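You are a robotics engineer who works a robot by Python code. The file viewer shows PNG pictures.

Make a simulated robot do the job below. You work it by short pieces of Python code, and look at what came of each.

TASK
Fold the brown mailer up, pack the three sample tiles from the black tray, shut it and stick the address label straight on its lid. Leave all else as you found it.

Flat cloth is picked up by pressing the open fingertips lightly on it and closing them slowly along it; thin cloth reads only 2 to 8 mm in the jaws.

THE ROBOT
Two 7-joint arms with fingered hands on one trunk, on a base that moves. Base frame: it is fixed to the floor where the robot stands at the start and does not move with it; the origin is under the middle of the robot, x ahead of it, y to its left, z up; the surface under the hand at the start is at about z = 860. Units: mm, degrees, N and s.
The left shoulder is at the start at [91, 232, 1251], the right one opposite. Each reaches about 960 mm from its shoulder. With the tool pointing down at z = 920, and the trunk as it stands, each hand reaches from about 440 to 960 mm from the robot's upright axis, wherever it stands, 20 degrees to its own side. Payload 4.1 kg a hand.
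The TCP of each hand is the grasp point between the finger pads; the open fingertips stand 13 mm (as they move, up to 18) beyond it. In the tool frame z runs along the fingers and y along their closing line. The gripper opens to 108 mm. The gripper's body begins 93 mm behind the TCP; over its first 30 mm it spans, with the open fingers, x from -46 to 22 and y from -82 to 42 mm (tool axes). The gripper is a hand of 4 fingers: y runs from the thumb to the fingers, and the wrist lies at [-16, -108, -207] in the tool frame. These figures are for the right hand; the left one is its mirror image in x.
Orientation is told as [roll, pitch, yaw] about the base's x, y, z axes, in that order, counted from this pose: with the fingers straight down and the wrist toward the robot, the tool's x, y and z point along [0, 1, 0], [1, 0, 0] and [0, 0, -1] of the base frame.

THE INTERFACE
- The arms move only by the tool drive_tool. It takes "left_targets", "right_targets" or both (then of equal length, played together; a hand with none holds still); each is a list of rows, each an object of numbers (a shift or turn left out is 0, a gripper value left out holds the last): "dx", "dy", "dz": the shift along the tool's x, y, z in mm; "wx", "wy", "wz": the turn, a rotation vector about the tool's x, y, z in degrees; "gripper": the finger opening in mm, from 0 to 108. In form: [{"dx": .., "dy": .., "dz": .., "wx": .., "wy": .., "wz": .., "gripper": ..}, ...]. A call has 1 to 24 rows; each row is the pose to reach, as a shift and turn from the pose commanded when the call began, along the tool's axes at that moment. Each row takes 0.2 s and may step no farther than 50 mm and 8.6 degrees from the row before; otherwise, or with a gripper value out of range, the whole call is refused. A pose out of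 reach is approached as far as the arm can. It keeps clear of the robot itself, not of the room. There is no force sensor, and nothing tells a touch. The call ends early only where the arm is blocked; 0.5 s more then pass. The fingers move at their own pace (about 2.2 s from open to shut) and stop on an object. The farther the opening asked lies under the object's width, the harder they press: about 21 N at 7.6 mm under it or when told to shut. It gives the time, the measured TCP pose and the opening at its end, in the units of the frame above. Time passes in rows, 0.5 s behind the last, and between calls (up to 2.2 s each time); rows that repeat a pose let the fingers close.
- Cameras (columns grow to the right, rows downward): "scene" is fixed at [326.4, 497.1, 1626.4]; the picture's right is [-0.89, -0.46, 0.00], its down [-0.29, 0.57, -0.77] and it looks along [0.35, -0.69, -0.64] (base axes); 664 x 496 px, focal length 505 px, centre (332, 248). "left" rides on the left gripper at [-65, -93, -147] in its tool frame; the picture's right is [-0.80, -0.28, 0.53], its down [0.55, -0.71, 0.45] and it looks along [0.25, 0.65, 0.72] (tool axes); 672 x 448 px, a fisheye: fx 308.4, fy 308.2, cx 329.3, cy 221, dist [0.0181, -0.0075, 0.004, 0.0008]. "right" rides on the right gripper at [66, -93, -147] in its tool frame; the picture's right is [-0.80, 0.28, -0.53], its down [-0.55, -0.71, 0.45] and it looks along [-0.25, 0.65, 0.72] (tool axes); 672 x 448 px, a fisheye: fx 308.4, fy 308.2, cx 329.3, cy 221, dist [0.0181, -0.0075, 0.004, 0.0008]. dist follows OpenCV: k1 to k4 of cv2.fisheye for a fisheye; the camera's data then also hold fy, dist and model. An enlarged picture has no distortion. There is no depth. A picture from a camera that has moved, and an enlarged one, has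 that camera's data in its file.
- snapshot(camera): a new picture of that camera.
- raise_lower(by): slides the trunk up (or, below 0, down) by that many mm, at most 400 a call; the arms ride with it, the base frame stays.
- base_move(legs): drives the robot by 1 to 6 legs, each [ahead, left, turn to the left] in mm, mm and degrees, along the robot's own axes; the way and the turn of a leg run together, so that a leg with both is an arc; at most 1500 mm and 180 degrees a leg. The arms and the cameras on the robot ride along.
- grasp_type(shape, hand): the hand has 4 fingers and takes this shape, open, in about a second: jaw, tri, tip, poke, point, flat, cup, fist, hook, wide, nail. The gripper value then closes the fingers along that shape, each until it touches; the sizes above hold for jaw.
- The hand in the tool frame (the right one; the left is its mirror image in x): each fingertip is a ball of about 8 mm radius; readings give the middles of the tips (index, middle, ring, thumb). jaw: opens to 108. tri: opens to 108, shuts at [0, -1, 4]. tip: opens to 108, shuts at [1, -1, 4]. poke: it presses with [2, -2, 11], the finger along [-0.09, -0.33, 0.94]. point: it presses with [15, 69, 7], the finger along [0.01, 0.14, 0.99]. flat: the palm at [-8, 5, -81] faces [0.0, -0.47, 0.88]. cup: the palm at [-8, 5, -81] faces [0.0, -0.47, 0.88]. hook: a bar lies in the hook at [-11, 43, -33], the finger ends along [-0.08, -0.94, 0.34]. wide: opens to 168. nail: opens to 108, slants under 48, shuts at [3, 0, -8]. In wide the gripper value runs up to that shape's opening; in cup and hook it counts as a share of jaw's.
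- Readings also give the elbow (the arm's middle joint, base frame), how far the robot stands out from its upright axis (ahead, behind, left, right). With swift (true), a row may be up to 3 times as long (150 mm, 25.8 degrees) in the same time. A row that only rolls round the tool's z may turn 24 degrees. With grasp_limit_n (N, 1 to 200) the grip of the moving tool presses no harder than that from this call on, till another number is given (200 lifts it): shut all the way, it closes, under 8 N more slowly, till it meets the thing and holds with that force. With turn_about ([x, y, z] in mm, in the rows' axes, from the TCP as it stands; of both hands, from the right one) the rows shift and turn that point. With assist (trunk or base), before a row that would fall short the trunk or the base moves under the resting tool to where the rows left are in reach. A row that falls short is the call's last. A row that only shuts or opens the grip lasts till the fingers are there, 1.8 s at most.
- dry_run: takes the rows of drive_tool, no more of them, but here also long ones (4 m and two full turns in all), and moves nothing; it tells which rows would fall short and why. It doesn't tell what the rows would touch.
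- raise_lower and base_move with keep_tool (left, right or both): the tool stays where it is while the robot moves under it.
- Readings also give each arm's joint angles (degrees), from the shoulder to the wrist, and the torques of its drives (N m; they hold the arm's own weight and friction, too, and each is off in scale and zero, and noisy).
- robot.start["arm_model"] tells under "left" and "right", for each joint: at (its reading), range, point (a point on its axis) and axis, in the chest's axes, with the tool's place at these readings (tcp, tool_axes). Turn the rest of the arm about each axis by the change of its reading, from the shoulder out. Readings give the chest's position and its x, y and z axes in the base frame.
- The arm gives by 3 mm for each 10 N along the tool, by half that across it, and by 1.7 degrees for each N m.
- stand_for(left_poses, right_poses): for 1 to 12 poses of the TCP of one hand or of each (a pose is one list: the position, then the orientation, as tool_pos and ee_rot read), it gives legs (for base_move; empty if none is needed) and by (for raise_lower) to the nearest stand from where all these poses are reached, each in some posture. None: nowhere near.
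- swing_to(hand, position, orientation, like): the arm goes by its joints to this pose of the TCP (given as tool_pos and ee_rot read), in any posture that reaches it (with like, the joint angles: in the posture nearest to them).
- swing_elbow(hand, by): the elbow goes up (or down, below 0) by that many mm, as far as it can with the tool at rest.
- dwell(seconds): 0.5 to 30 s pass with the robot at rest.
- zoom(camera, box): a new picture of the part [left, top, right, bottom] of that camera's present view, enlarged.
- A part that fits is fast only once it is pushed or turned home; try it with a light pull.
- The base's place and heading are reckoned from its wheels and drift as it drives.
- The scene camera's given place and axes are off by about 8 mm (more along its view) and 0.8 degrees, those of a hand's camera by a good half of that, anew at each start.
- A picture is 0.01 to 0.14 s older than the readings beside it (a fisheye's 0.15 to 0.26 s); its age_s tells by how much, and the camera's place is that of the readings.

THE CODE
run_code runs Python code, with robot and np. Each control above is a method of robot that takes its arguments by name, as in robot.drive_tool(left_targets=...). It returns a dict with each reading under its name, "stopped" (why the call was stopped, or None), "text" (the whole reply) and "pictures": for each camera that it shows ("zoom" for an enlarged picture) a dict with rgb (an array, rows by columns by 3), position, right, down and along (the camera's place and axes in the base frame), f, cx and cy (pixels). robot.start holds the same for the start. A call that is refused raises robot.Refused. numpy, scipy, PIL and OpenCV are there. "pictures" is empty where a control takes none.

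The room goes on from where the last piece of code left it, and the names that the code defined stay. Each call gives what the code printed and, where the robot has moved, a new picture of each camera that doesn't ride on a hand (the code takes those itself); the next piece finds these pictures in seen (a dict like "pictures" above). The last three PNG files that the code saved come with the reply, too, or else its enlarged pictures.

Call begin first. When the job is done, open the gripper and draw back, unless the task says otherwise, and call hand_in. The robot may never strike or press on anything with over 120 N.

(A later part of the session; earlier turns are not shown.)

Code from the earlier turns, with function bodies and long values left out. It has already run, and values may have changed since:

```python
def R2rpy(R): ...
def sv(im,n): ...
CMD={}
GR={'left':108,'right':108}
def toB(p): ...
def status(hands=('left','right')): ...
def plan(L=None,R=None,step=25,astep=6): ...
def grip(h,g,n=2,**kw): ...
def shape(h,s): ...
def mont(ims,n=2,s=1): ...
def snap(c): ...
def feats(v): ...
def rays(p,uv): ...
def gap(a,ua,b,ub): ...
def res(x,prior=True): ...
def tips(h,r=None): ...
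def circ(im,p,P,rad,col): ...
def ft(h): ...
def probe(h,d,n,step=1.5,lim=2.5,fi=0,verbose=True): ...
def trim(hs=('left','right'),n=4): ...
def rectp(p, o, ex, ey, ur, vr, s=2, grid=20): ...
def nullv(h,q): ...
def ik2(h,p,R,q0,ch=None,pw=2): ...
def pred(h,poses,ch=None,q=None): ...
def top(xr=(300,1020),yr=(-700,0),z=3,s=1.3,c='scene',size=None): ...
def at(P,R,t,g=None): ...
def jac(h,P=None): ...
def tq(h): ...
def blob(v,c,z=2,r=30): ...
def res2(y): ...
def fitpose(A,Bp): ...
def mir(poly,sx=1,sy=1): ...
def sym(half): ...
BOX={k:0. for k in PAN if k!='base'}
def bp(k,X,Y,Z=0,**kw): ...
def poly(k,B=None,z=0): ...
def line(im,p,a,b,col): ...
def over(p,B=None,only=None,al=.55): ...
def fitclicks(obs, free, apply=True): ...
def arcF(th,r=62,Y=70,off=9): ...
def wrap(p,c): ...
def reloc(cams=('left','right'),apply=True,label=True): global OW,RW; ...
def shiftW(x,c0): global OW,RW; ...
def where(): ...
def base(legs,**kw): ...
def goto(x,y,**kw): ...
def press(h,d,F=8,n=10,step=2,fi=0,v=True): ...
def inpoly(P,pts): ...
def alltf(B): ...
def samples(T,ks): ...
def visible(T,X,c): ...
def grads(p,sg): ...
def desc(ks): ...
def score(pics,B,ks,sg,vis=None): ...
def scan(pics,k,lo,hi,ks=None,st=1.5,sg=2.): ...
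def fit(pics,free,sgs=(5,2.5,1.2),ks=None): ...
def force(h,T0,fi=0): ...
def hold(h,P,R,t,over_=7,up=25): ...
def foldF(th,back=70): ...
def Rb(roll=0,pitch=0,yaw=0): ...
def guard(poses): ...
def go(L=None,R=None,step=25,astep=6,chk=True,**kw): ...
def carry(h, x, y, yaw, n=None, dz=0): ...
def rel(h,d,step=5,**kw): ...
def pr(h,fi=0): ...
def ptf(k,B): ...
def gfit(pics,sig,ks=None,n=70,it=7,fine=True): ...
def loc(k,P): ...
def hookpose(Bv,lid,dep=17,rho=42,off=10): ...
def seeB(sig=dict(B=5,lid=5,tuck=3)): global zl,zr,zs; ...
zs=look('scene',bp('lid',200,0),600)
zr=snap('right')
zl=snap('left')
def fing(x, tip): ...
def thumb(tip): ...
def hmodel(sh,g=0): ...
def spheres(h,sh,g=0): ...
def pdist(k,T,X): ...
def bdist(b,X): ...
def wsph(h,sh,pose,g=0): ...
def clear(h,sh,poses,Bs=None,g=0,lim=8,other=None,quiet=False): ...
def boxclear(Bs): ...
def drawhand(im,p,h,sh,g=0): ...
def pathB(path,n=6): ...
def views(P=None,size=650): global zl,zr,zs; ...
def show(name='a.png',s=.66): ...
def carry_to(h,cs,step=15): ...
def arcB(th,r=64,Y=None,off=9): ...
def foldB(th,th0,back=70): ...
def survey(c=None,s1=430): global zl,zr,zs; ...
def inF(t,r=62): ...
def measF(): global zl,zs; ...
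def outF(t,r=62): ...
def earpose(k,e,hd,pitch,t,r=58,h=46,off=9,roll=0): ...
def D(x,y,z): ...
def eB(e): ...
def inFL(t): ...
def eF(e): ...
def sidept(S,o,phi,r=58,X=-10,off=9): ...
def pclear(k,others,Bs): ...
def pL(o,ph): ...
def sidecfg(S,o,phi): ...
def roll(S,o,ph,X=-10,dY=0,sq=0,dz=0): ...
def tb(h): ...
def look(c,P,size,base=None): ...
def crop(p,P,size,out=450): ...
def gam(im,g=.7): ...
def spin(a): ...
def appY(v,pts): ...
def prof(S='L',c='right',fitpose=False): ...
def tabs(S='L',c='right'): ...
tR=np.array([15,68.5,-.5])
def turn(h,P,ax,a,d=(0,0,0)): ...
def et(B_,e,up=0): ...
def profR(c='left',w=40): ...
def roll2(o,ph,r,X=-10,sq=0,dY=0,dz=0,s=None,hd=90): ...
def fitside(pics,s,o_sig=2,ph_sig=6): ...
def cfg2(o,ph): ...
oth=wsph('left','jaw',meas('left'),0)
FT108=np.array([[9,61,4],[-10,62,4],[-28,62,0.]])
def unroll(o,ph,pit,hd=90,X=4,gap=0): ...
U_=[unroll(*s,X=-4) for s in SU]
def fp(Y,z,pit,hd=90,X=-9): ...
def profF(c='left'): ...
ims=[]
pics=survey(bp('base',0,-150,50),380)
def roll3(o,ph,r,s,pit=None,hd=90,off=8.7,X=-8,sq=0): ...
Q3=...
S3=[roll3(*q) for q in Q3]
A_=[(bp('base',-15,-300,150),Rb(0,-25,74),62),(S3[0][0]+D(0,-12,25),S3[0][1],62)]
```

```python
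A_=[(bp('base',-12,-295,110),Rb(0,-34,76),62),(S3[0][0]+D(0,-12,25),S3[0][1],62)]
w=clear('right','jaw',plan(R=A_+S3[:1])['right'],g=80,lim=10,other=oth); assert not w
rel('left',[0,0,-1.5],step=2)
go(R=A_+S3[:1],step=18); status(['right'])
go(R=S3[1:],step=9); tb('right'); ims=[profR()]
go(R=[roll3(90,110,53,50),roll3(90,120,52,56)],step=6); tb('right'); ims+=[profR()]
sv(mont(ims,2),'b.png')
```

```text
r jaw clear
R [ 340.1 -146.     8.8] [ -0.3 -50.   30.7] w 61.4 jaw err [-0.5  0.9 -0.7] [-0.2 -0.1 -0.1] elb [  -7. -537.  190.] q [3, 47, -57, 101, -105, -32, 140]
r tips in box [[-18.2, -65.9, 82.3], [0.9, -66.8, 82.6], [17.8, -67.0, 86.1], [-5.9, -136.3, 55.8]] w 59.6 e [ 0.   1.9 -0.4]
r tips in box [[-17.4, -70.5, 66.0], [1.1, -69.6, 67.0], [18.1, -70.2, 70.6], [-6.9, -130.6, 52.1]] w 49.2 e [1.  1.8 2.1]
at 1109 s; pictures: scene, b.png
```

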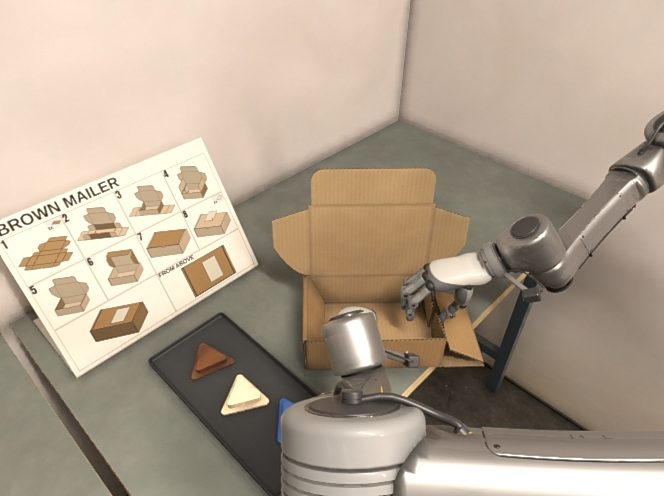

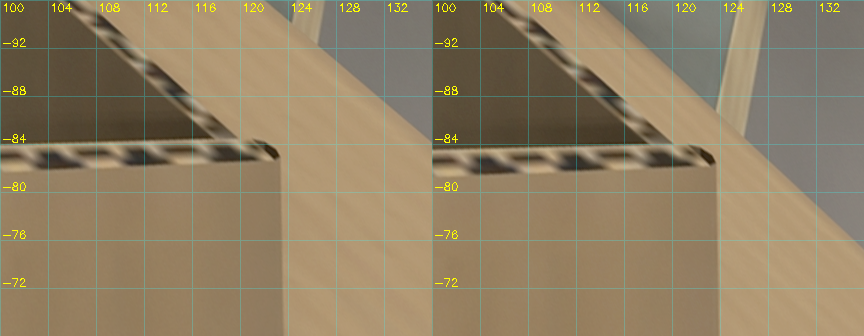

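```python
BOX.update(oR=5,sR=70,iR=65)
pics=survey(bp('base',0,-130,40),340)
gfit(pics,dict(x=4,y=4,yaw=2,F=2,B=2,lid=2,eFR=3,eBR=3)); fitside(pics,70,5,12)
sv(mont([gam(zs['rgb']),gam(zr['rgb']),gam(zl['rgb'])],3,.66),'b.png'); show(); tb('right'); tb('left')
```

```text
fit {'x': 564.6, 'y': 55.3, 'yaw': -43.2, 'F': 90.8, 'B': 87.3, 'lid': -3.8, 'eFR': 92.4, 'eBR': 88.7} 917
fit {'oR': 0.1, 'iR': 87.5} 192
r tips in box [[-18.6, -71.8, 66.0], [-0.0, -71.5, 67.0], [16.9, -72.9, 70.6], [-10.3, -132.2, 52.1]] w 49.2 e [1.  1.8 2.1]
l tips in box [[-74.6, 13.5, 28.5], [-73.0, 37.3, 30.4], [-72.4, 55.6, 34.4], [-86.3, 27.2, 29.5]] w 0.1 e [3.8 0.8 7. ]
at 1109 s; pictures: scene, b.png, a.png
```

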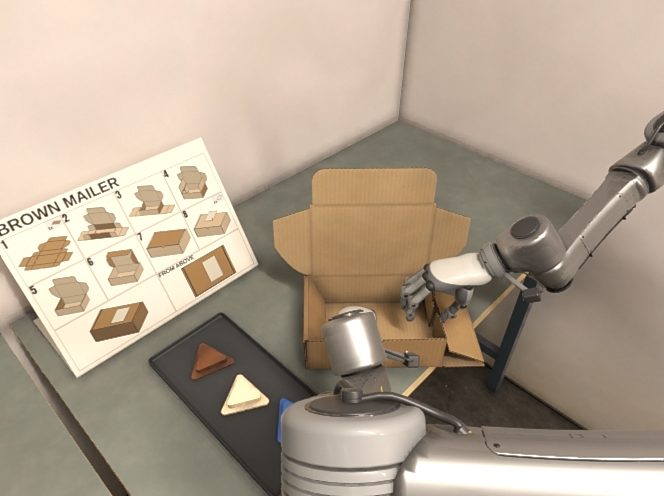

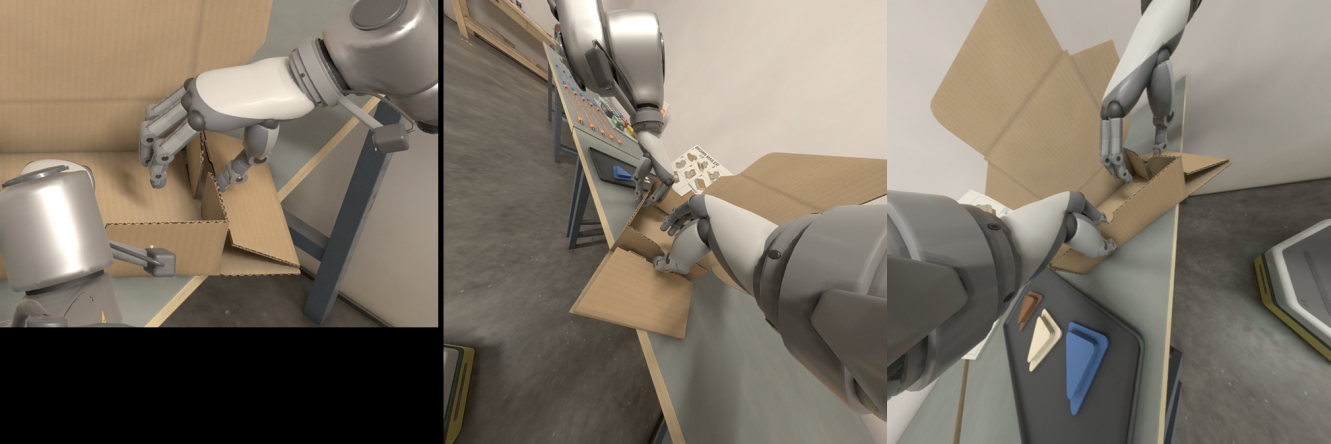

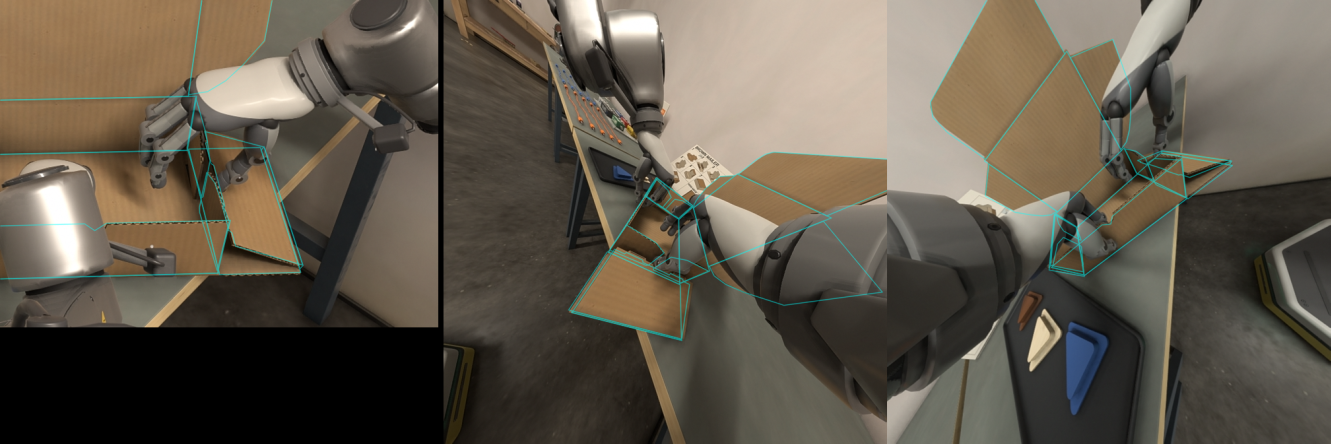

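```python
def profF(c='left',yr=(184,220)):
    robot.dwell(seconds=.5); b=snap(c); z=look(c,bp('base',-79,-203,5),60,b)
    return gam(rectp(z,bp('base',-79,0,0),-D(0,1,0),[0,0,-1],yr,(-22,6),s=12,grid=4))
ims=[profF()]
go(R=[CMD['right'][0]+D(0,-6,15),CMD['right'][0]+D(0,-20,45),CMD['right'][0]+D(0,-35,80)],step=10); tb('right')
ims.append(profF()); sv(mont(ims,2),'b.png')
BOX.update(oR=2,sR=60,iR=50)
pics=survey(bp('base',0,-130,40),340)
gfit(pics,dict(x=2,y=2,yaw=1.5,F=2,B=2,lid=2,eFR=3,eBR=3)); fitside(pics,60,3,12); show()
```

```text
r tips in box [[-17.7, -109.2, 145.0], [0.9, -108.9, 146.0], [17.8, -110.3, 149.7], [-8.9, -172.2, 129.3]] w 50.0 e [-0.  -0.5  1.1]
fit {'x': 564.1, 'y': 55.2, 'yaw': -43.5, 'F': 91.7, 'B': 86.8, 'lid': -3.7, 'eFR': 89.6, 'eBR': 93.0} 967
fit {'oR': 4.8, 'iR': 48.3} 316
at 1113 s; pictures: scene, b.png, a.png
```

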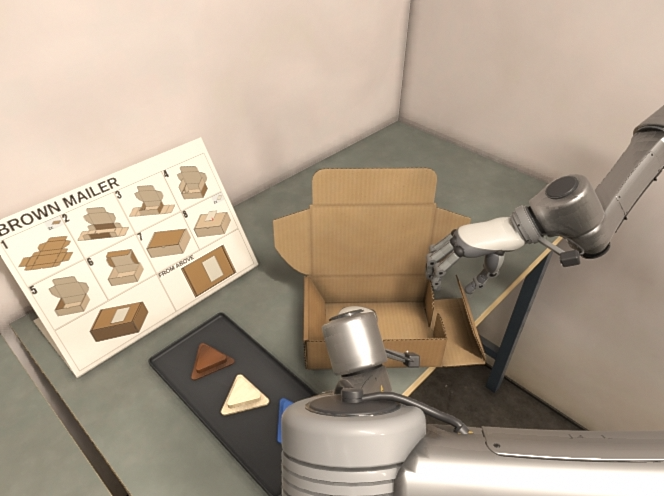

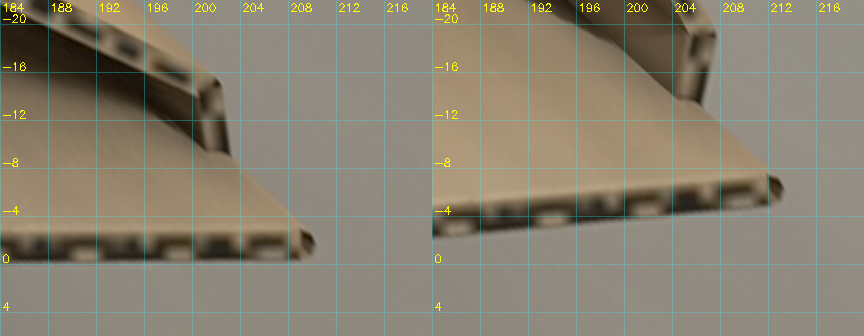

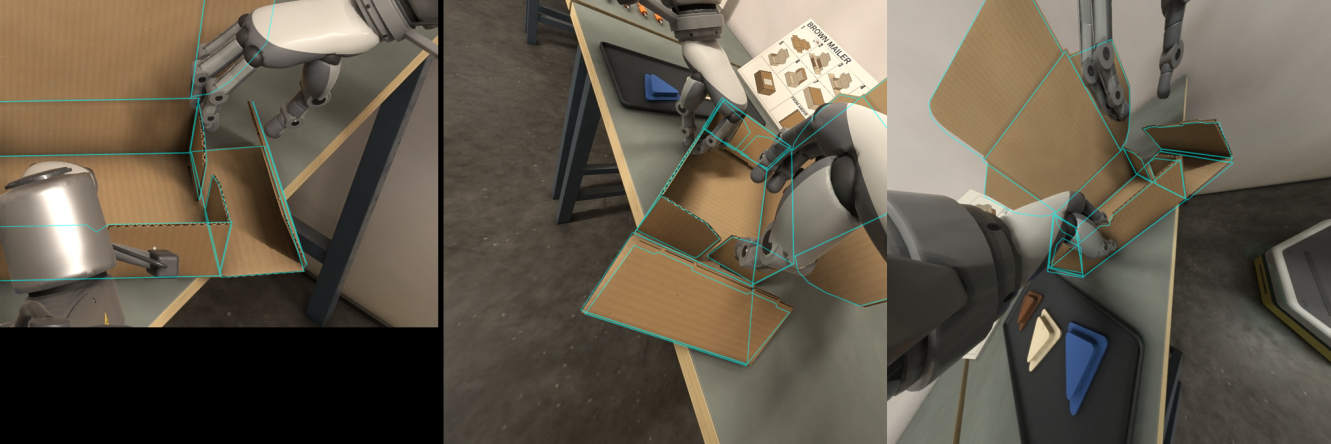

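```python
BOX.update(sR=76,iR=33); grip('right',108,n=2)
def unr(o,ph,pit,hd,X=-4,r=62):
    c=dict(oR=o,sR=ph-27,iR=27); R=Rb(0,pit,hd); P2=bp('iR',X,-(211.5+r),9,**c)
    n=bp('iR',0,0,1,**c)-bp('iR',0,0,0,**c); P2=P2-n*((FT108-[0,61.5,4])@R.T@n).min(); return at(P2,R,(0,61.5,4),108)
A_=[fp(-152,115,0,88,X=-4),fp(-152,68,0,88,X=-4)]
clear('right','jaw',plan(R=A_)['right'],g=108,lim=10,other=oth)
U3=[fp(-180,68,0,88,X=-4),unr(0,80,-3,86),unr(0,68,-6,84),unr(0,60,-8,82)]
pred('right',A_+U3[1::2])
go(R=A_,step=15); go(R=U3,step=8); tb('right'); ims=[profF(yr=(190,226))]
go(R=[unr(0,55,-9,82)],step=8); ims+=[profF(yr=(190,226))]
sv(mont(ims,2),'b.png')
```

```text
r jaw iR/r2 10@5
r [413. -95. 119.] [ 0.  0. 45.] e 0.0 q [46, 48, -67, 127, 35, -63, 45] m 17 elb [ 226. -501.  306.] wr [ 347. -183.  326.]
r [413. -95.  72.] [ 0.  0. 45.] e 0.0 q [41, 45, -68, 122, 30, -60, 43] m 22 elb [ 208. -494.  275.] wr [ 347. -183.  279.]
r [ 371. -136.   69.] [ 0. -3. 43.] e 0.0 q [32, 52, -66, 130, 21, -58, 45] m 14 elb [ 152. -537.  267.] wr [ 294. -228.  270.]
r [ 353. -149.   58.] [ 0. -8. 39.] e 0.0 q [22, 52, -63, 131, 10, -55, 48] m 13 elb [ 102. -548.  242.] wr [ 257. -246.  248.]
r tips in box [[-9.4, -231.8, 61.3], [7.6, -235.0, 61.8], [24.9, -237.4, 65.2], [-12.5, -355.1, 46.6]] w 104.6 e [ 0.9 -2.3 -0.6]
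at 1122 s; pictures: scene, b.png
```

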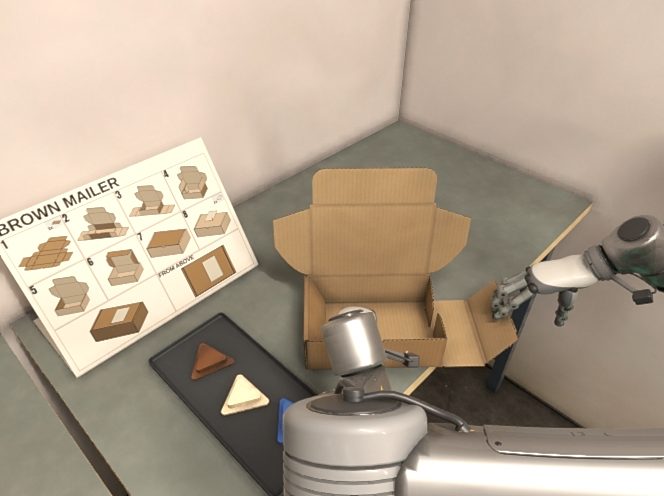

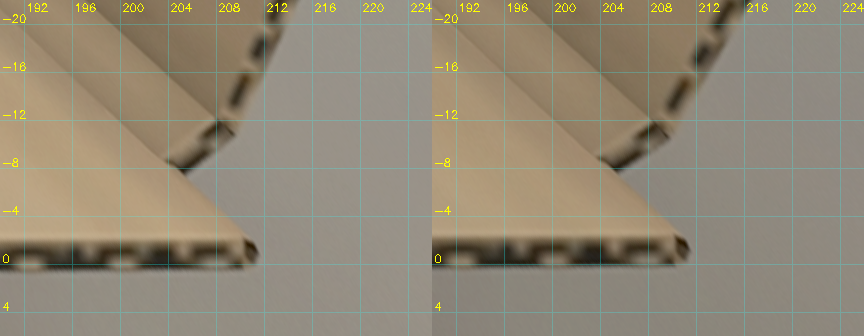

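```python
go(R=[unr(0,68,-6,84),unr(0,82,-3,86),fp(-172,85,0,86,X=-4),fp(-172,140,-10,84,X=-4)],step=15)
BOX.update(oR=3,sR=40,iR=35); pics=survey(bp('base',0,-150,50),380); fitside(pics,40,3,8); gfit(pics,dict(x=1.5,y=1.5,yaw=1,F=1.5,B=1.5,eFR=2,eBR=2)); show()
def ow(o,r,pit,hd,off=9,X=-45,g=62): return at(bp('oR',X,-(126+r),-off,oR=o),Rb(0,pit,hd),(9,g/2+7.75,4),g)
QO=[(0,92,-50,76,22),(0,66,-50,76,18),(3,66,-50,76,9),(15,66,-48,78,9),(30,65,-44,80,9),(45,64,-38,83,9),(60,63,-32,86,9),(75,62,-28,88,9),(89,62,-25,90,9)]
SO=[ow(*q) for q in QO]
A_=[(bp('base',-25,-285,120),Rb(0,-34,76),62),(bp('base',-35,-270,10),Rb(0,-48,76),62),SO[0]]
clear('right','jaw',plan(R=A_)['right'],g=80,lim=12,other=oth)
for q,u in zip(QO,SO): print(q[:2],end=' '); clear('right','jaw',[u],[dict(oR=max(q[0],3))],lim=8,other=oth)
pred('right',A_+SO[2::3])
```

```text
fit {'oR': 6.8, 'iR': 32.7} 257
fit {'x': 563.0, 'y': 53.2, 'yaw': -43.4, 'F': 91.7, 'B': 86.9, 'eFR': 90.7, 'eBR': 94.7} 1165
r jaw clear
(0, 92) r jaw clear
(0, 66) r jaw sR/i2 -6@0; oR/i2 -6@0; iR/i2 -5@0; sR/m2 -2@0; oR/i3 -2@0; iR/m2 -2@0; sR/i3 -2@0; oR/m2 -2@0; oR/m3 -1@0; sR/m3 -1@0; iR/i1 1@0; sR/r2 1@0; oR/r2 1@0; iR/r2 1@0; sR/r3 1@0; oR/r3 1@0; iR/m3 2@0; iR/r3 2@0; iR/i3 3@0; sR/i1 3@0; iR/m1 5@0; sR/m1 8@0
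(3, 66) r jaw iR/m2 -9@0; sR/m3 -9@0; sR/m2 -9@0; iR/m3 -9@0; iR/i2 -9@0; oR/i3 -8@0; oR/m3 -8@0; iR/r2 -6@0; sR/r3 -6@0; iR/r3 -6@0; sR/i2 -6@0; sR/r2 -6@0; sR/i3 -5@0; oR/i2 -5@0; oR/r3 -4@0; iR/i3 -4@0; oR/m2 -4@0; iR/i1 -2@0; oR/r2 -0@0; iR/m1 3@0; iR/r1 7@0
(15, 66) r jaw sR/i2 -9@0; oR/i3 -9@0; sR/i3 -9@0; iR/i2 -8@0; sR/m2 -8@0; iR/m2 -8@0; sR/m3 -7@0; iR/m3 -7@0; oR/i2 -7@0; oR/m3 -7@0; iR/i3 -7@0; oR/m2 -4@0; iR/r2 -4@0; sR/r2 -4@0; iR/r3 -3@0; sR/r3 -3@0; oR/r3 -3@0; oR/r2 -0@0; iR/i1 5@0
(30, 65) r jaw sR/i2 -8@0; sR/i3 -7@0; oR/i2 -7@0; oR/i3 -7@0; iR/i2 -5@0; iR/i3 -5@0; sR/m2 -5@0; sR/m3 -4@0; oR/m3 -4@0; iR/m2 -4@0; oR/m2 -4@0; iR/m3 -3@0; sR/r2 -1@0; sR/r3 -1@0; oR/r3 -1@0; iR/r2 -1@0; iR/r3 -1@0; oR/r2 -1@0
(45, 64) r jaw sR/i2 -5@0; oR/i2 -5@0; sR/i3 -5@0; oR/i3 -5@0; sR/m2 -3@0; oR/m2 -3@0; iR/i2 -3@0; sR/m3 -3@0; oR/m3 -3@0; iR/i3 -2@0; iR/m2 -1@0; sR/r2 -1@0; oR/r2 -1@0; iR/m3 -1@0; sR/r3 -0@0; oR/r3 -0@0; iR/r2 1@0; iR/r3 1@0
(60, 63) r jaw sR/i2 -3@0; oR/i2 -3@0; sR/i3 -2@0; oR/i3 -2@0; sR/m2 -2@0; oR/m2 -2@0; sR/m3 -1@0; oR/m3 -1@0; sR/r2 -0@0; oR/r2 -0@0; sR/r3 0@0; oR/r3 0@0; iR/i2 0@0; iR/i3 1@0; iR/m2 2@0; iR/m3 2@0; iR/r2 3@0; iR/r3 3@0
(75, 62) r jaw sR/i2 1@0; oR/i2 1@0; sR/i3 1@0; oR/i3 1@0; sR/m2 1@0; oR/m2 1@0; sR/m3 2@0; oR/m3 2@0; sR/r2 2@0; oR/r2 2@0; sR/r3 2@0; oR/r3 2@0; iR/i2 4@0; iR/i3 5@0; iR/m2 5@0; iR/m3 5@0; iR/r2 6@0; iR/r3 6@0
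(89, 62) r jaw oR/i3 2@0; oR/m3 2@0; oR/r3 3@0; sR/m2 4@0; sR/r2 4@0; oR/m2 4@0; sR/i2 4@0; oR/r2 4@0; oR/i2 4@0; sR/i3 4@0; sR/m3 4@0; sR/r3 5@0; eFR/i3 6@0; eFR/m3 6@0
r [ 349. -137.  121.] [  0. -34.  33.] e 0.0 q [1, 45, -51, 132, -23, -37, 55] m 12 elb [ -16. -526.  187.] wr [ 185. -261.  232.]
r [ 352. -119.   11.] [  0. -48.  33.] e 0.0 q [-17, 18, -34, 108, -15, 2, 21] m 36 elb [-141. -373.  116.] wr [ 170. -254.   69.]
r [362. -97. -48.] [  0. -50.  33.] e 0.0 q [-15, 14, -35, 97, 1, 10, 2] m 37 elb [-124. -345.  105.] wr [ 178. -233.    2.]
r [379. -78. -32.] [  0. -50.  33.] e 0.0 q [-13, 11, -34, 97, -3, 7, 5] m 34 elb [-111. -328.  100.] wr [ 196. -215.   18.]
r [389. -73.  19.] [  0. -38.  40.] e 0.0 q [0, 28, -47, 107, -23, -15, 43] m 37 elb [ -24. -434.  126.] wr [ 235. -221.  116.]
r [418. -48.  50.] [ -0. -25.  47.] e 0.0 q [23, 38, -63, 113, -1, -33, 44] m 31 elb [ 120. -478.  192.] wr [ 302. -194.  192.]
at 1125 s; pictures: scene, a.png
```

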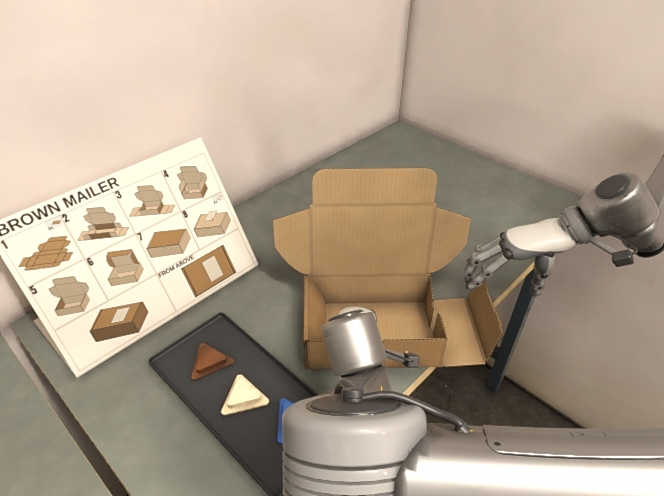

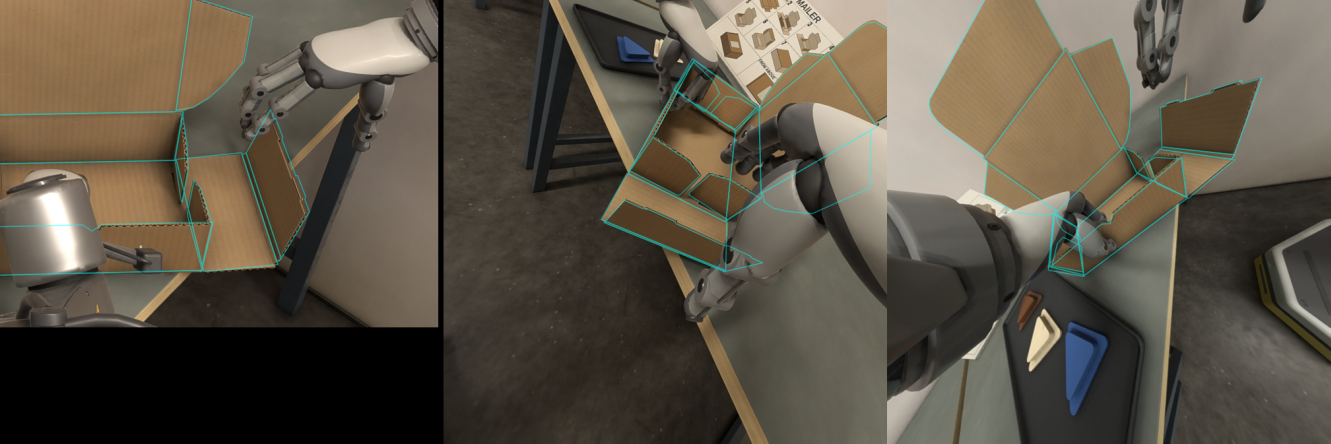

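```python
go(L=[turn('left',bp('base',-81.3,0,0),D(0,-1,0),3.5,D(-1,0,0))],step=3,astep=2)
go(R=[(bp('base',-25,-270,135),Rb(0,-26,76))]); shape('right','point')
def ow(o,r,pit,hd,off=9,X=-30): return at(bp('oR',X,-(126+r),-off,oR=o),Rb(0,pit,hd),tR)
QO=[(0,95,-50,74,22),(0,68,-50,74,20),(5,68,-50,74,11),(15,67,-48,76,10),(30,66,-44,79,9),(45,64,-38,82,9),(60,63,-32,85,9),(75,62,-28,88,9),(88,62,-25,90,9)]
SO=[ow(*q) for q in QO]
A_=[(bp('base',-35,-305,70),Rb(0,-36,72)),at(bp('base',-30,-250,10),Rb(0,-48,74),tR),SO[0]]
w=clear('right','point',plan(R=A_)['right'],lim=12,other=oth); assert not w
for q,u in zip(QO,SO): print(q[:2],end=' '); clear('right','point',[u],[dict(oR=max(q[0],6))],lim=5,other=oth)
pred('right',A_+SO[2::3])
go(R=A_,step=20); go(R=SO[1:6],step=8); print(loc('base',tips('right')[0]).round(1),ft('right')[0])
BOX.update(oR=48); pics=survey(bp('base',0,-130,60),380); fitside(pics,40,5,5); gfit(pics,dict(x=1.5,y=1.5,yaw=1,F=2.5,B=1.5)); show()
```

```text
r point clear
(0, 95) r point clear
(0, 68) r point clear
(5, 68) r point sR/i2 -7@0; sR/i3 -7@0; iR/i2 -6@0; oR/i3 -6@0; oR/i2 -6@0; iR/i3 -6@0
(15, 67) r point sR/i2 -7@0; sR/i3 -7@0; oR/i3 -7@0; iR/i2 -6@0; iR/i3 -6@0; oR/i2 -5@0
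(30, 66) r point sR/i3 -5@0; oR/i3 -5@0; sR/i2 -4@0; oR/i2 -4@0; iR/i2 -3@0; iR/i3 -3@0
(45, 64) r point sR/i2 -3@0; oR/i2 -3@0; oR/i3 -3@0; sR/i3 -3@0; iR/i2 -0@0; iR/i3 0@0
(60, 63) r point oR/i3 -0@0; sR/i2 -0@0; oR/i2 -0@0; sR/i3 -0@0; iR/i2 3@0; iR/i3 3@0
(75, 62) r point oR/i3 0@0; sR/i3 3@0; sR/i2 3@0; oR/i2 3@0
(88, 62) r point oR/i3 0@0
r [ 328. -144.   71.] [ -0. -36.  29.] e 0.0 q [-10, 37, -46, 124, -36, -28, 57] m 20 elb [ -92. -487.  159.] wr [ 152. -259.  175.]
r [ 338. -144.  -40.] [ -0. -48.  31.] e 0.0 q [-20, 17, -32, 102, -3, 9, 8] m 40 elb [-156. -369.  119.] wr [ 151. -273.   18.]
r [ 359. -122.  -74.] [  0. -50.  31.] e 0.0 q [-15, 15, -34, 93, 9, 14, -4] m 38 elb [-124. -354.  107.] wr [ 171. -252.  -24.]
r [ 378. -103.  -57.] [  0. -50.  31.] e 0.0 q [-14, 12, -33, 94, 4, 10, -1] m 35 elb [-114. -335.  102.] wr [ 189. -233.   -7.]
r [ 387. -100.   -3.] [ -0. -38.  39.] e 0.0 q [-3, 28, -43, 105, -19, -10, 38] m 39 elb [ -47. -433.  126.] wr [ 230. -246.   94.]
r [415. -81.  33.] [ -0. -25.  47.] e 0.0 q [20, 42, -61, 112, -1, -28, 43] m 32 elb [  99. -498.  197.] wr [ 300. -227.  175.]
[ -30.3 -179.6   36.7] [14.3 67.2  0.1]
fit {'oR': 45.5, 'iR': 34.0} 246
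fit {'x': 563.4, 'y': 52.9, 'yaw': -43.4, 'F': 86.7, 'B': 86.9} 894
at 1136 s; pictures: scene, a.png
```

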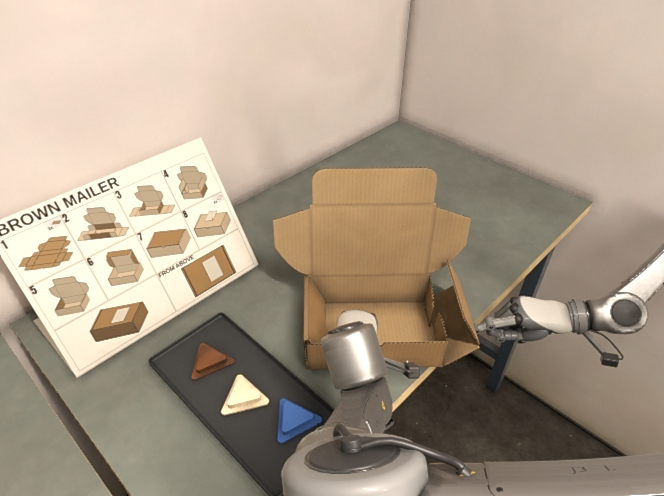

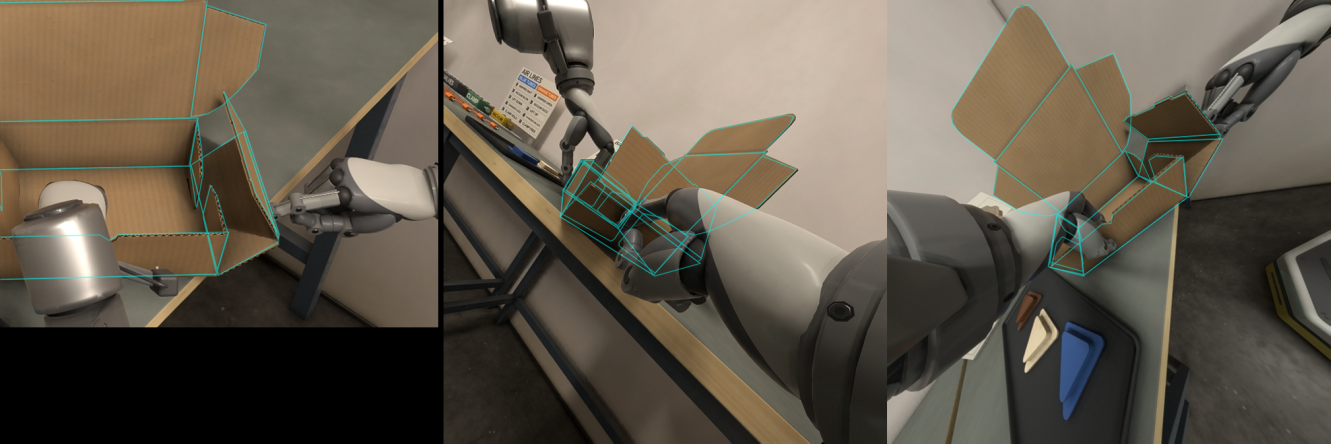

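```python
go(R=SO[6:],step=8); ims=[profR()]
go(R=[SO[7],SO[6],ow(50,63,-32,85),(CMD['right'][0]+D(0,-75,70),Rb(0,-30,84))],step=15)
BOX.update(oR=62); pics=survey(bp('base',0,-130,60),380); fitside(pics,40,5,5); gfit(pics,dict(x=1.5,y=1.5,yaw=1,F=1.5,B=1.5)); show(); sv(ims[0],'b.png')
def two(o,s,i,rf,rt=56,gf=0,gt=0,sq=0,X=-8):
    c=dict(oR=o,sR=s,iR=i); Pt=bp('oR',X,-(126+rt),-(8.7+gt),**c); Pf=bp('iR',X,-(211.5+rf),-(8.7+gf),**c)
    d=loc('base',Pf)-loc('base',Pt); dist=np.linalg.norm(d); pit=-np.degrees(np.arctan2(d[2],d[1])); R=Rb(0,pit,90)
    p,_,_=at((Pf+Pt)/2,R,(0,0,3.5)); return (p,R,max(0,dist-15.5-sq))
QT=[(62,40,34,42,56,12,14,0),(62,40,34,42,56,10,0,0),(76,40,34,42,56,7,0,0),(89,40,34,42,56,3,0,0),(90,48,42,41,56,0,0,1),(90,55,50,39,56,0,0,2),(90,62,58,36,56,0,0,2.5),(90,63,72,32,56,0,0,3),(90,63,87,28,57,0,0,3.5),(90,63,100,25,58,0,0,4),(90,62,110,23,59,0,0,4.5),(90,61,119,21,60,0,0,5)]
T_=[two(*q) for q in QT]
print(clear('right','jaw',[CMD['right']],g=108,lim=20))
for q,u in zip(QT,T_): print(q[:3],R2rpy(u[1]).round()[1],round(u[2]),end=' '); clear('right','jaw',[u],[dict(oR=q[0],sR=q[1],iR=q[2])],lim=3,other=oth)
pred('right',T_[::3])
```

```text
fit {'oR': 52.1, 'iR': 37.4} 242
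fit {'x': 564.6, 'y': 54.4, 'yaw': -43.3, 'F': 86.0, 'B': 86.8} 943
r jaw clear
{}
(62, 40, 34) -72.0 70 r jaw clear
(62, 40, 34) -78.0 59 r jaw oR/t3 -1@0
(76, 40, 34) -63.0 58 r jaw oR/t3 -1@0
(89, 40, 34) -47.0 56 r jaw oR/t3 -1@0; iR/i3 1@0; iR/m3 1@0
(90, 48, 42) -34.0 49 r jaw iR/i3 -2@0; iR/m3 -2@0; oR/t3 -2@0; iR/r3 1@0; eFR/t3 2@0
(90, 55, 50) -25.0 42 r jaw oR/t3 -3@0; iR/m3 -2@0; iR/i3 -2@0; iR/r3 1@0; eFR/t3 1@0
(90, 62, 58) -18.0 34 r jaw oR/t3 -3@0; iR/i3 -3@0; iR/m3 -3@0; iR/r3 -0@0; eFR/t3 1@0
(90, 63, 72) -13.0 25 r jaw oR/t3 -3@0; iR/i3 -3@0; iR/m3 -3@0; iR/r3 -1@0; eFR/t3 0@0
(90, 63, 87) -9.0 17 r jaw iR/i3 -4@0; iR/m3 -4@0; oR/t3 -4@0; iR/r3 -2@0; eFR/t3 0@0
(90, 63, 100) -6.0 10 r jaw iR/i3 -4@0; iR/m3 -4@0; oR/t3 -4@0; iR/r3 -3@0; eFR/t3 -0@0; eBR/r3 -0@0; eBR/m3 2@0
(90, 62, 110) -4.0 6 r jaw iR/m3 -4@0; iR/i3 -4@0; oR/t3 -4@0; eBR/r3 -4@0; iR/r3 -4@0; eBR/m3 -1@0; eFR/t3 -0@0; eFR/i3 1@0
(90, 61, 119) -4.0 2 r jaw eBR/r3 -8@0; iR/r3 -5@0; oR/t3 -5@0; iR/m3 -5@0; iR/i3 -5@0; eFR/i3 -3@0; eBR/m3 -2@0; eFR/t3 -1@0; oR/r3 0@0; iR/t3 1@0; oR/m3 1@0; oR/i3 1@0; iR/i2 1@0; iR/m2 1@0; iR/r2 1@0; eBR/r2 2@0; sR/i2 2@0; sR/m2 2@0; sR/r2 2@0; sR/i3 2@0; sR/m3 2@0; sR/r3 2@0; sR/t3 3@0
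r [447. -58.  82.] [ -0. -72.  47.] e 0.0 q [36, 41, -81, 79, -116, -56, 171] m 1 elb [ 185. -476.  242.] wr [ 301. -237.   41.]
r [481. -23.  85.] [ -0. -47.  47.] e 0.0 q [36, 41, -69, 89, -92, -18, 146] m 26 elb [ 190. -477.  247.] wr [ 338. -198.  148.]
r [483. -21.  68.] [  0. -18.  47.] e 0.0 q [36, 35, -65, 106, 15, -41, 40] m 38 elb [ 200. -441.  229.] wr [ 380. -153.  232.]
r [476. -28.  64.] [ 0. -6. 47.] e 0.0 q [44, 35, -68, 107, 28, -52, 38] m 37 elb [ 236. -431.  260.] wr [ 400. -132.  259.]
at 1142 s; pictures: scene, a.png, b.png
```

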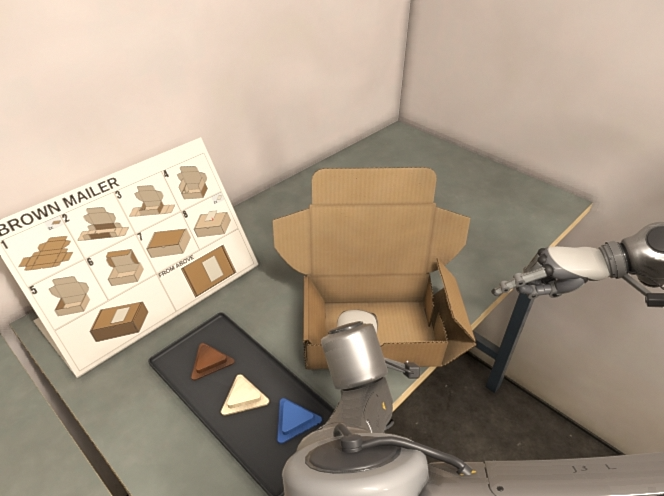

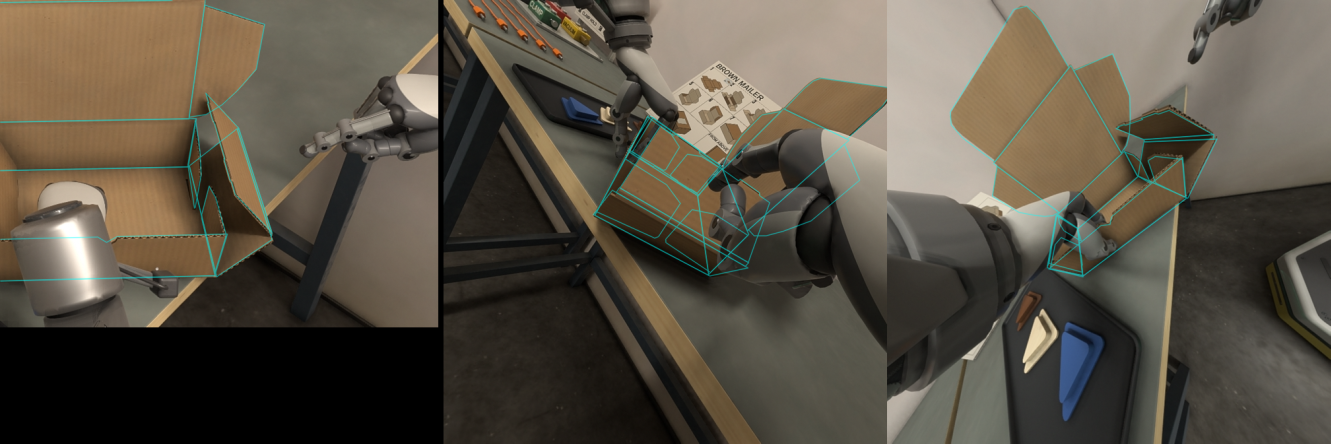

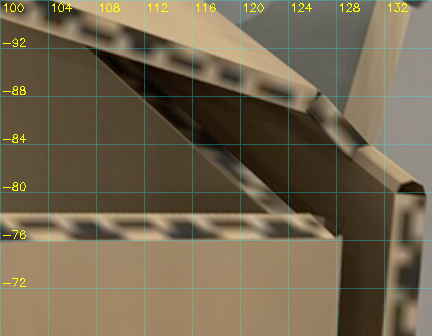

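```python
shape('right','jaw'); grip('right',32,n=2)
def fo(o,rf,off=8.7,pit=-48,g=32,X=-8): return at(bp('iR',X,-(211.5+rf),-off,oR=o,sR=42,iR=34),Rb(0,pit,90),(0,g/2+7.75,4),g)
F_=[fo(52,10,25,-42),fo(52,10,9,-42),fo(64,11,pit=-44),fo(76,12,pit=-46),fo(88,13)]
for o,u in zip((52,52,64,76,88),F_): clear('right','jaw',[u],[dict(oR=o)],lim=6,other=oth)
pred('right',F_[::2]+T_[3:5])
go(R=F_[:1],step=15); go(R=F_[1:],step=8); tb('right')
go(R=[two(89,42,34,22,56,3),T_[3]],step=5); tb('right'); ims=[profR()]
go(R=T_[4:7],step=5); grip('right',GR['right'],n=1); tb('right'); ims+=[profR()]
sv(mont(ims,2),'b.png')
```

```text
r jaw clear
r jaw iR/i3 0@0; iR/m3 0@0; sR/m3 3@0; sR/i3 3@0; iR/r3 4@0
r jaw iR/i3 -0@0; iR/m3 -0@0; sR/i3 4@0; sR/m3 4@0; iR/r3 4@0
r jaw iR/i3 -1@0; iR/m3 -1@0; iR/r3 3@0; sR/i3 4@0; sR/m3 4@0; sR/r3 6@0
r jaw iR/i3 -1@0; iR/m3 -1@0; iR/r3 2@0; sR/m3 5@0; sR/i3 5@0; sR/r3 6@0
r [416. -92.  80.] [ -0. -42.  47.] e 0.0 q [21, 49, -58, 102, -89, -9, 136] m 36 elb [ 101. -534.  235.] wr [ 277. -262.  161.]
r [438. -68.  78.] [  0. -44.  47.] e 0.0 q [29, 47, -66, 97, -91, -15, 142] m 30 elb [ 143. -519.  247.] wr [ 297. -241.  152.]
r [467. -37.  82.] [  0. -48.  47.] e 0.0 q [36, 44, -72, 91, -95, -22, 150] m 22 elb [ 186. -492.  257.] wr [ 323. -213.  140.]
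r [481. -23.  85.] [ -0. -47.  47.] e 0.0 q [36, 41, -69, 89, -92, -18, 146] m 26 elb [ 190. -477.  247.] wr [ 338. -198.  148.]
r [484. -20.  78.] [ -0. -34.  47.] e 0.0 q [25, 32, -57, 103, -2, -23, 43] m 41 elb [ 139. -440.  183.] wr [ 354. -180.  189.]
r tips in box [[-14.8, -113.7, 95.1], [2.0, -113.6, 94.5], [20.5, -117.3, 98.1], [-4.8, -147.1, 60.0]] w 32.5 e [ 1.3 -0.3 -0.8]
r tips in box [[-15.5, -84.6, 107.3], [1.8, -85.5, 106.0], [18.6, -88.3, 109.6], [-4.2, -139.9, 51.4]] w 60.9 e [ 0.8  0.6 -0.1]
r tips in box [[-18.6, -89.0, 70.0], [1.3, -87.3, 69.9], [18.2, -91.8, 72.4], [-7.0, -132.7, 56.1]] w 33.7 e [-0.9 -0.  -0.6]
at 1156 s; pictures: scene, b.png
```

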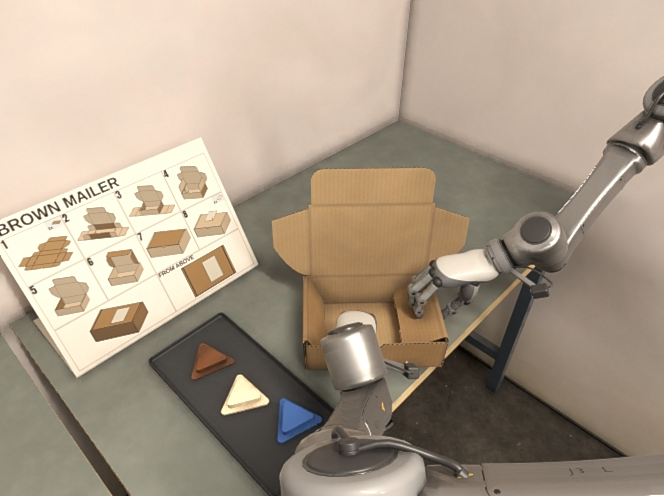

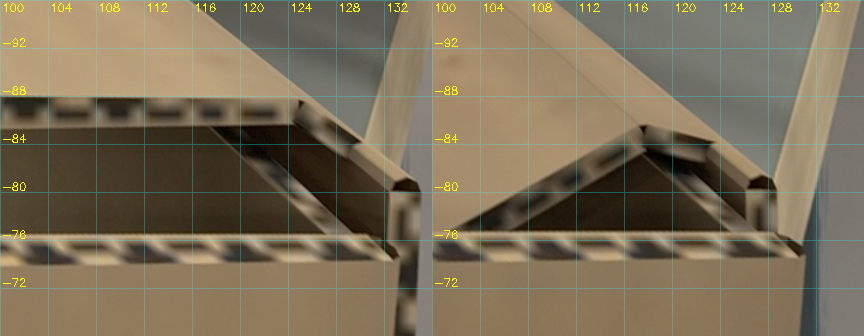

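```python
ims=[]
for q in [(90,74,56,28,58,0,0,3),(90,76,68,22,60,0,0,4),(90,76,80,18,62,0,0,5),(90,76,92,15,64,0,0,7)]:
    go(R=[two(*q)],step=3); grip('right',GR['right'],n=1); print(q[1:4],round(GR['right'],1),end=' '); tb('right'); ims+=[profR()]
sv(mont(ims,2),'b.png')
```

```text
(74, 56, 28) 24.5 r tips in box [[-16.3, -94.1, 67.2], [2.8, -93.8, 67.3], [18.7, -96.9, 70.7], [-6.7, -133.5, 55.8]] w 27.0 e [-0.2 -0.4 -2.2]
(76, 68, 22) 15.8 r tips in box [[-17.0, -101.2, 65.8], [1.8, -100.7, 66.1], [18.7, -100.9, 69.6], [-8.5, -136.1, 57.9]] w 21.4 e [-0.8 -1.  -2.7]
(76, 80, 18) 9.7 r tips in box [[-16.3, -107.8, 65.9], [1.0, -106.4, 65.4], [19.4, -106.4, 70.6], [-7.0, -132.4, 62.8]] w 15.0 e [-0.1 -0.7 -1.3]
(76, 92, 15) 3.8 r tips in box [[-18.4, -110.0, 65.8], [-0.1, -108.8, 64.9], [18.3, -108.6, 70.1], [-9.6, -134.7, 63.6]] w 13.3 e [-1.3 -0.3 -2.2]
at 1166 s; pictures: scene, b.png
```

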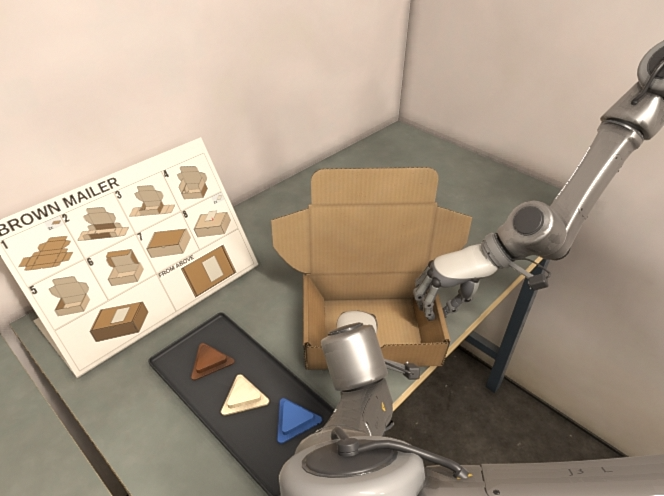

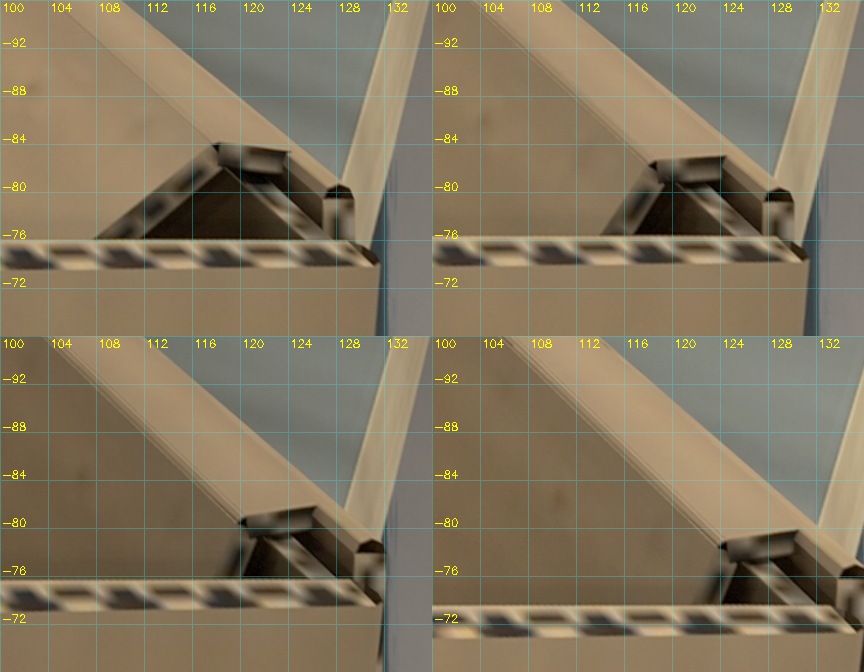

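```python
grip('right',40,n=2); BOX.update(oR=88,sR=85,iR=52)
pics=survey(bp('base',0,-90,40),360); gfit(pics,dict(x=3,y=3,yaw=2,F=2.5,B=1.5)); fitside(pics,85,2,6); show(); tb('right'); tb('left'); status()
```

```text
fit {'x': 562.0, 'y': 54.4, 'yaw': -43.6, 'F': 86.9, 'B': 87.1} 815
fit {'oR': 86.1, 'iR': 36.1} 193
r tips in box [[-14.7, -92.3, 69.5], [4.2, -90.9, 69.6], [21.0, -93.5, 73.9], [-3.7, -147.0, 61.6]] w 40.6 e [-0.4  0.2 -0.2]
l tips in box [[-76.2, 19.0, 25.0], [-75.5, 36.8, 26.7], [-75.6, 54.7, 29.9], [-89.7, 28.3, 24.6]] w 0.0 e [1.6 1.3 3.3]
L [522.9 130.6  29.9] [  0.9  -8.  -50. ] w 0.0 jaw err [1.6 1.3 3.3] [ 0.1 -0.1  0.1] elb [246. 451. 405.] q [62, 56, -102, 95, 10, -9, 68]
R [474.4 -28.9  70.4] [ 0.  -9.3 46.4] w 40.6 jaw err [-0.4  0.2 -0.2] [ 0.  -0.  -0.3] elb [ 330. -410.  460.] q [80, 40, -118, 104, -6, -29, 108]
at 1168 s; pictures: scene, a.png
```

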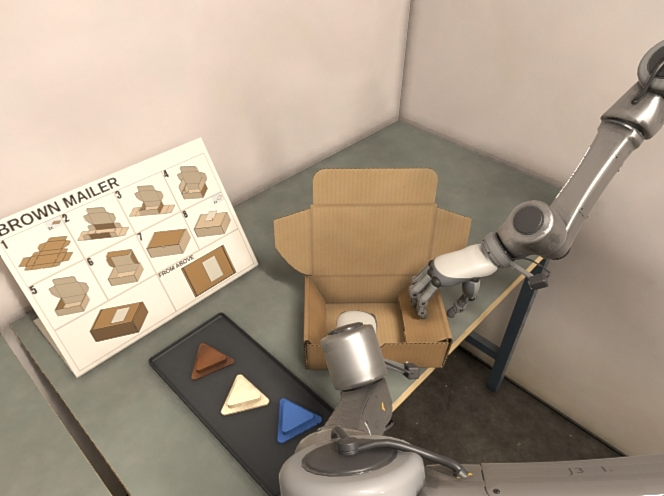

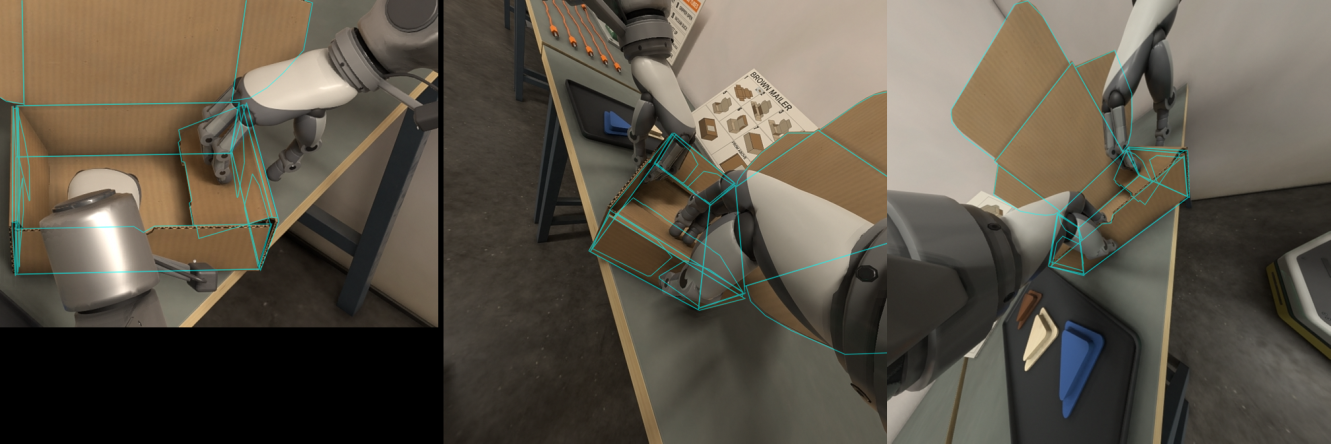

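```python
rel('left',[0,0,-6],step=2); tb('left')
Q4=[(88,80,38,52,50,4,2,0),(90,90,45,60,42,0,0,1),(90,98,50,63,34,0,0,2),(90,100,58,64,30,0,0,3),(90,100,63,64,28,0,0,4)]
T4=[two(*q) for q in Q4]
for q,u in zip(Q4,T4): print(q[:4],R2rpy(u[1]).round()[1],round(u[2]),end=' '); clear('right','jaw',[u],[dict(oR=q[0],sR=q[1],iR=q[2])],lim=4,other=oth)
go(R=[(CMD['right'][0]+[0,0,8],CMD['right'][1],60)],step=4); grip('right',64,n=1)
go(R=T4,step=5); tb('right'); ims=[profR()]
grip('right',0,n=3); tb('right'); ims+=[profR()]
Pt=tips('right')[3]
for k in range(2):
    go(R=[turn('right',Pt,D(1,0,0),10,D(0,0,1))],step=3,astep=2); tb('right'); ims+=[profR()]
sv(mont(ims,2),'b.png'); status()
```

```text
l tips in box [[-78.8, 18.1, 26.0], [-76.4, 36.1, 27.2], [-76.5, 54.0, 30.3], [-89.8, 27.5, 25.8]] w 0.0 e [0.5 1.4 9.7]
(88, 80, 38, 52) -16.0 55 r jaw oR/t3 0@0; iR/i3 2@0; iR/m3 2@0
(90, 90, 45, 60) -1.0 47 r jaw oR/t3 -3@0; iR/i3 -2@0; iR/m3 -2@0; iR/r3 0@0; oR/t2 1@0; eFR/t3 1@0; sR/t2 3@0
(90, 98, 50, 63) 4.0 38 r jaw oR/t3 -3@0; iR/i3 -3@0; iR/m3 -3@0; oR/t2 -1@0; iR/r3 -0@0; eFR/t3 0@0; sR/t2 2@0; eFR/t2 3@0
(90, 100, 58, 64) 9.0 29 r jaw oR/t3 -4@0; iR/i3 -3@0; iR/m3 -3@0; oR/t2 -2@0; iR/r3 -1@0; sR/t2 -0@0; eFR/t3 -0@0; oR/t1 1@0; sR/t1 1@0; eFR/t2 1@0
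(90, 100, 63, 64) 11.0 23 r jaw oR/t3 -4@0; iR/i3 -4@0; iR/m3 -4@0; oR/t2 -3@0; iR/r3 -2@0; sR/t2 -1@0; sR/t1 -1@0; oR/t1 -1@0; eFR/t3 -1@0; eFR/t2 0@0
r tips in box [[-15.3, -96.1, 26.0], [3.6, -93.8, 25.5], [20.4, -94.9, 28.6], [-7.0, -133.3, 33.8]] w 28.1 e [1.5 0.1 4.5]
r tips in box [[-16.1, -97.7, 26.2], [2.2, -94.8, 25.1], [19.9, -97.2, 29.2], [-6.4, -134.5, 33.7]] w 23.9 e [ 1.2 -0.5  4.4]
r tips in box [[-16.5, -99.3, 28.5], [2.6, -97.7, 29.1], [19.5, -99.5, 32.1], [-7.5, -133.5, 31.2]] w 23.9 e [-1.3 -2.7 -0.2]
r tips in box [[-15.0, -100.3, 34.9], [3.3, -100.1, 36.3], [21.4, -100.7, 38.2], [-6.5, -133.0, 31.7]] w 23.3 e [-0.5 -3.2 -1.3]
L [521.9 130.2  28.1] [  1.2  -8.  -50.2] w 1.3 jaw err [0.6 0.9 7.5] [ 0.3 -0.4 -0.1] elb [245. 451. 401.] q [62, 56, -102, 95, 10, -8, 68]
R [478.1 -24.9  36.7] [ 0.  -8.8 46.5] w 23.3 jaw err [-0.5 -3.2 -1.3] [-0.2  0.2  0.1] elb [ 329. -402.  423.] q [76, 38, -117, 99, -7, -28, 106]
at 1182 s; pictures: scene, b.png
```

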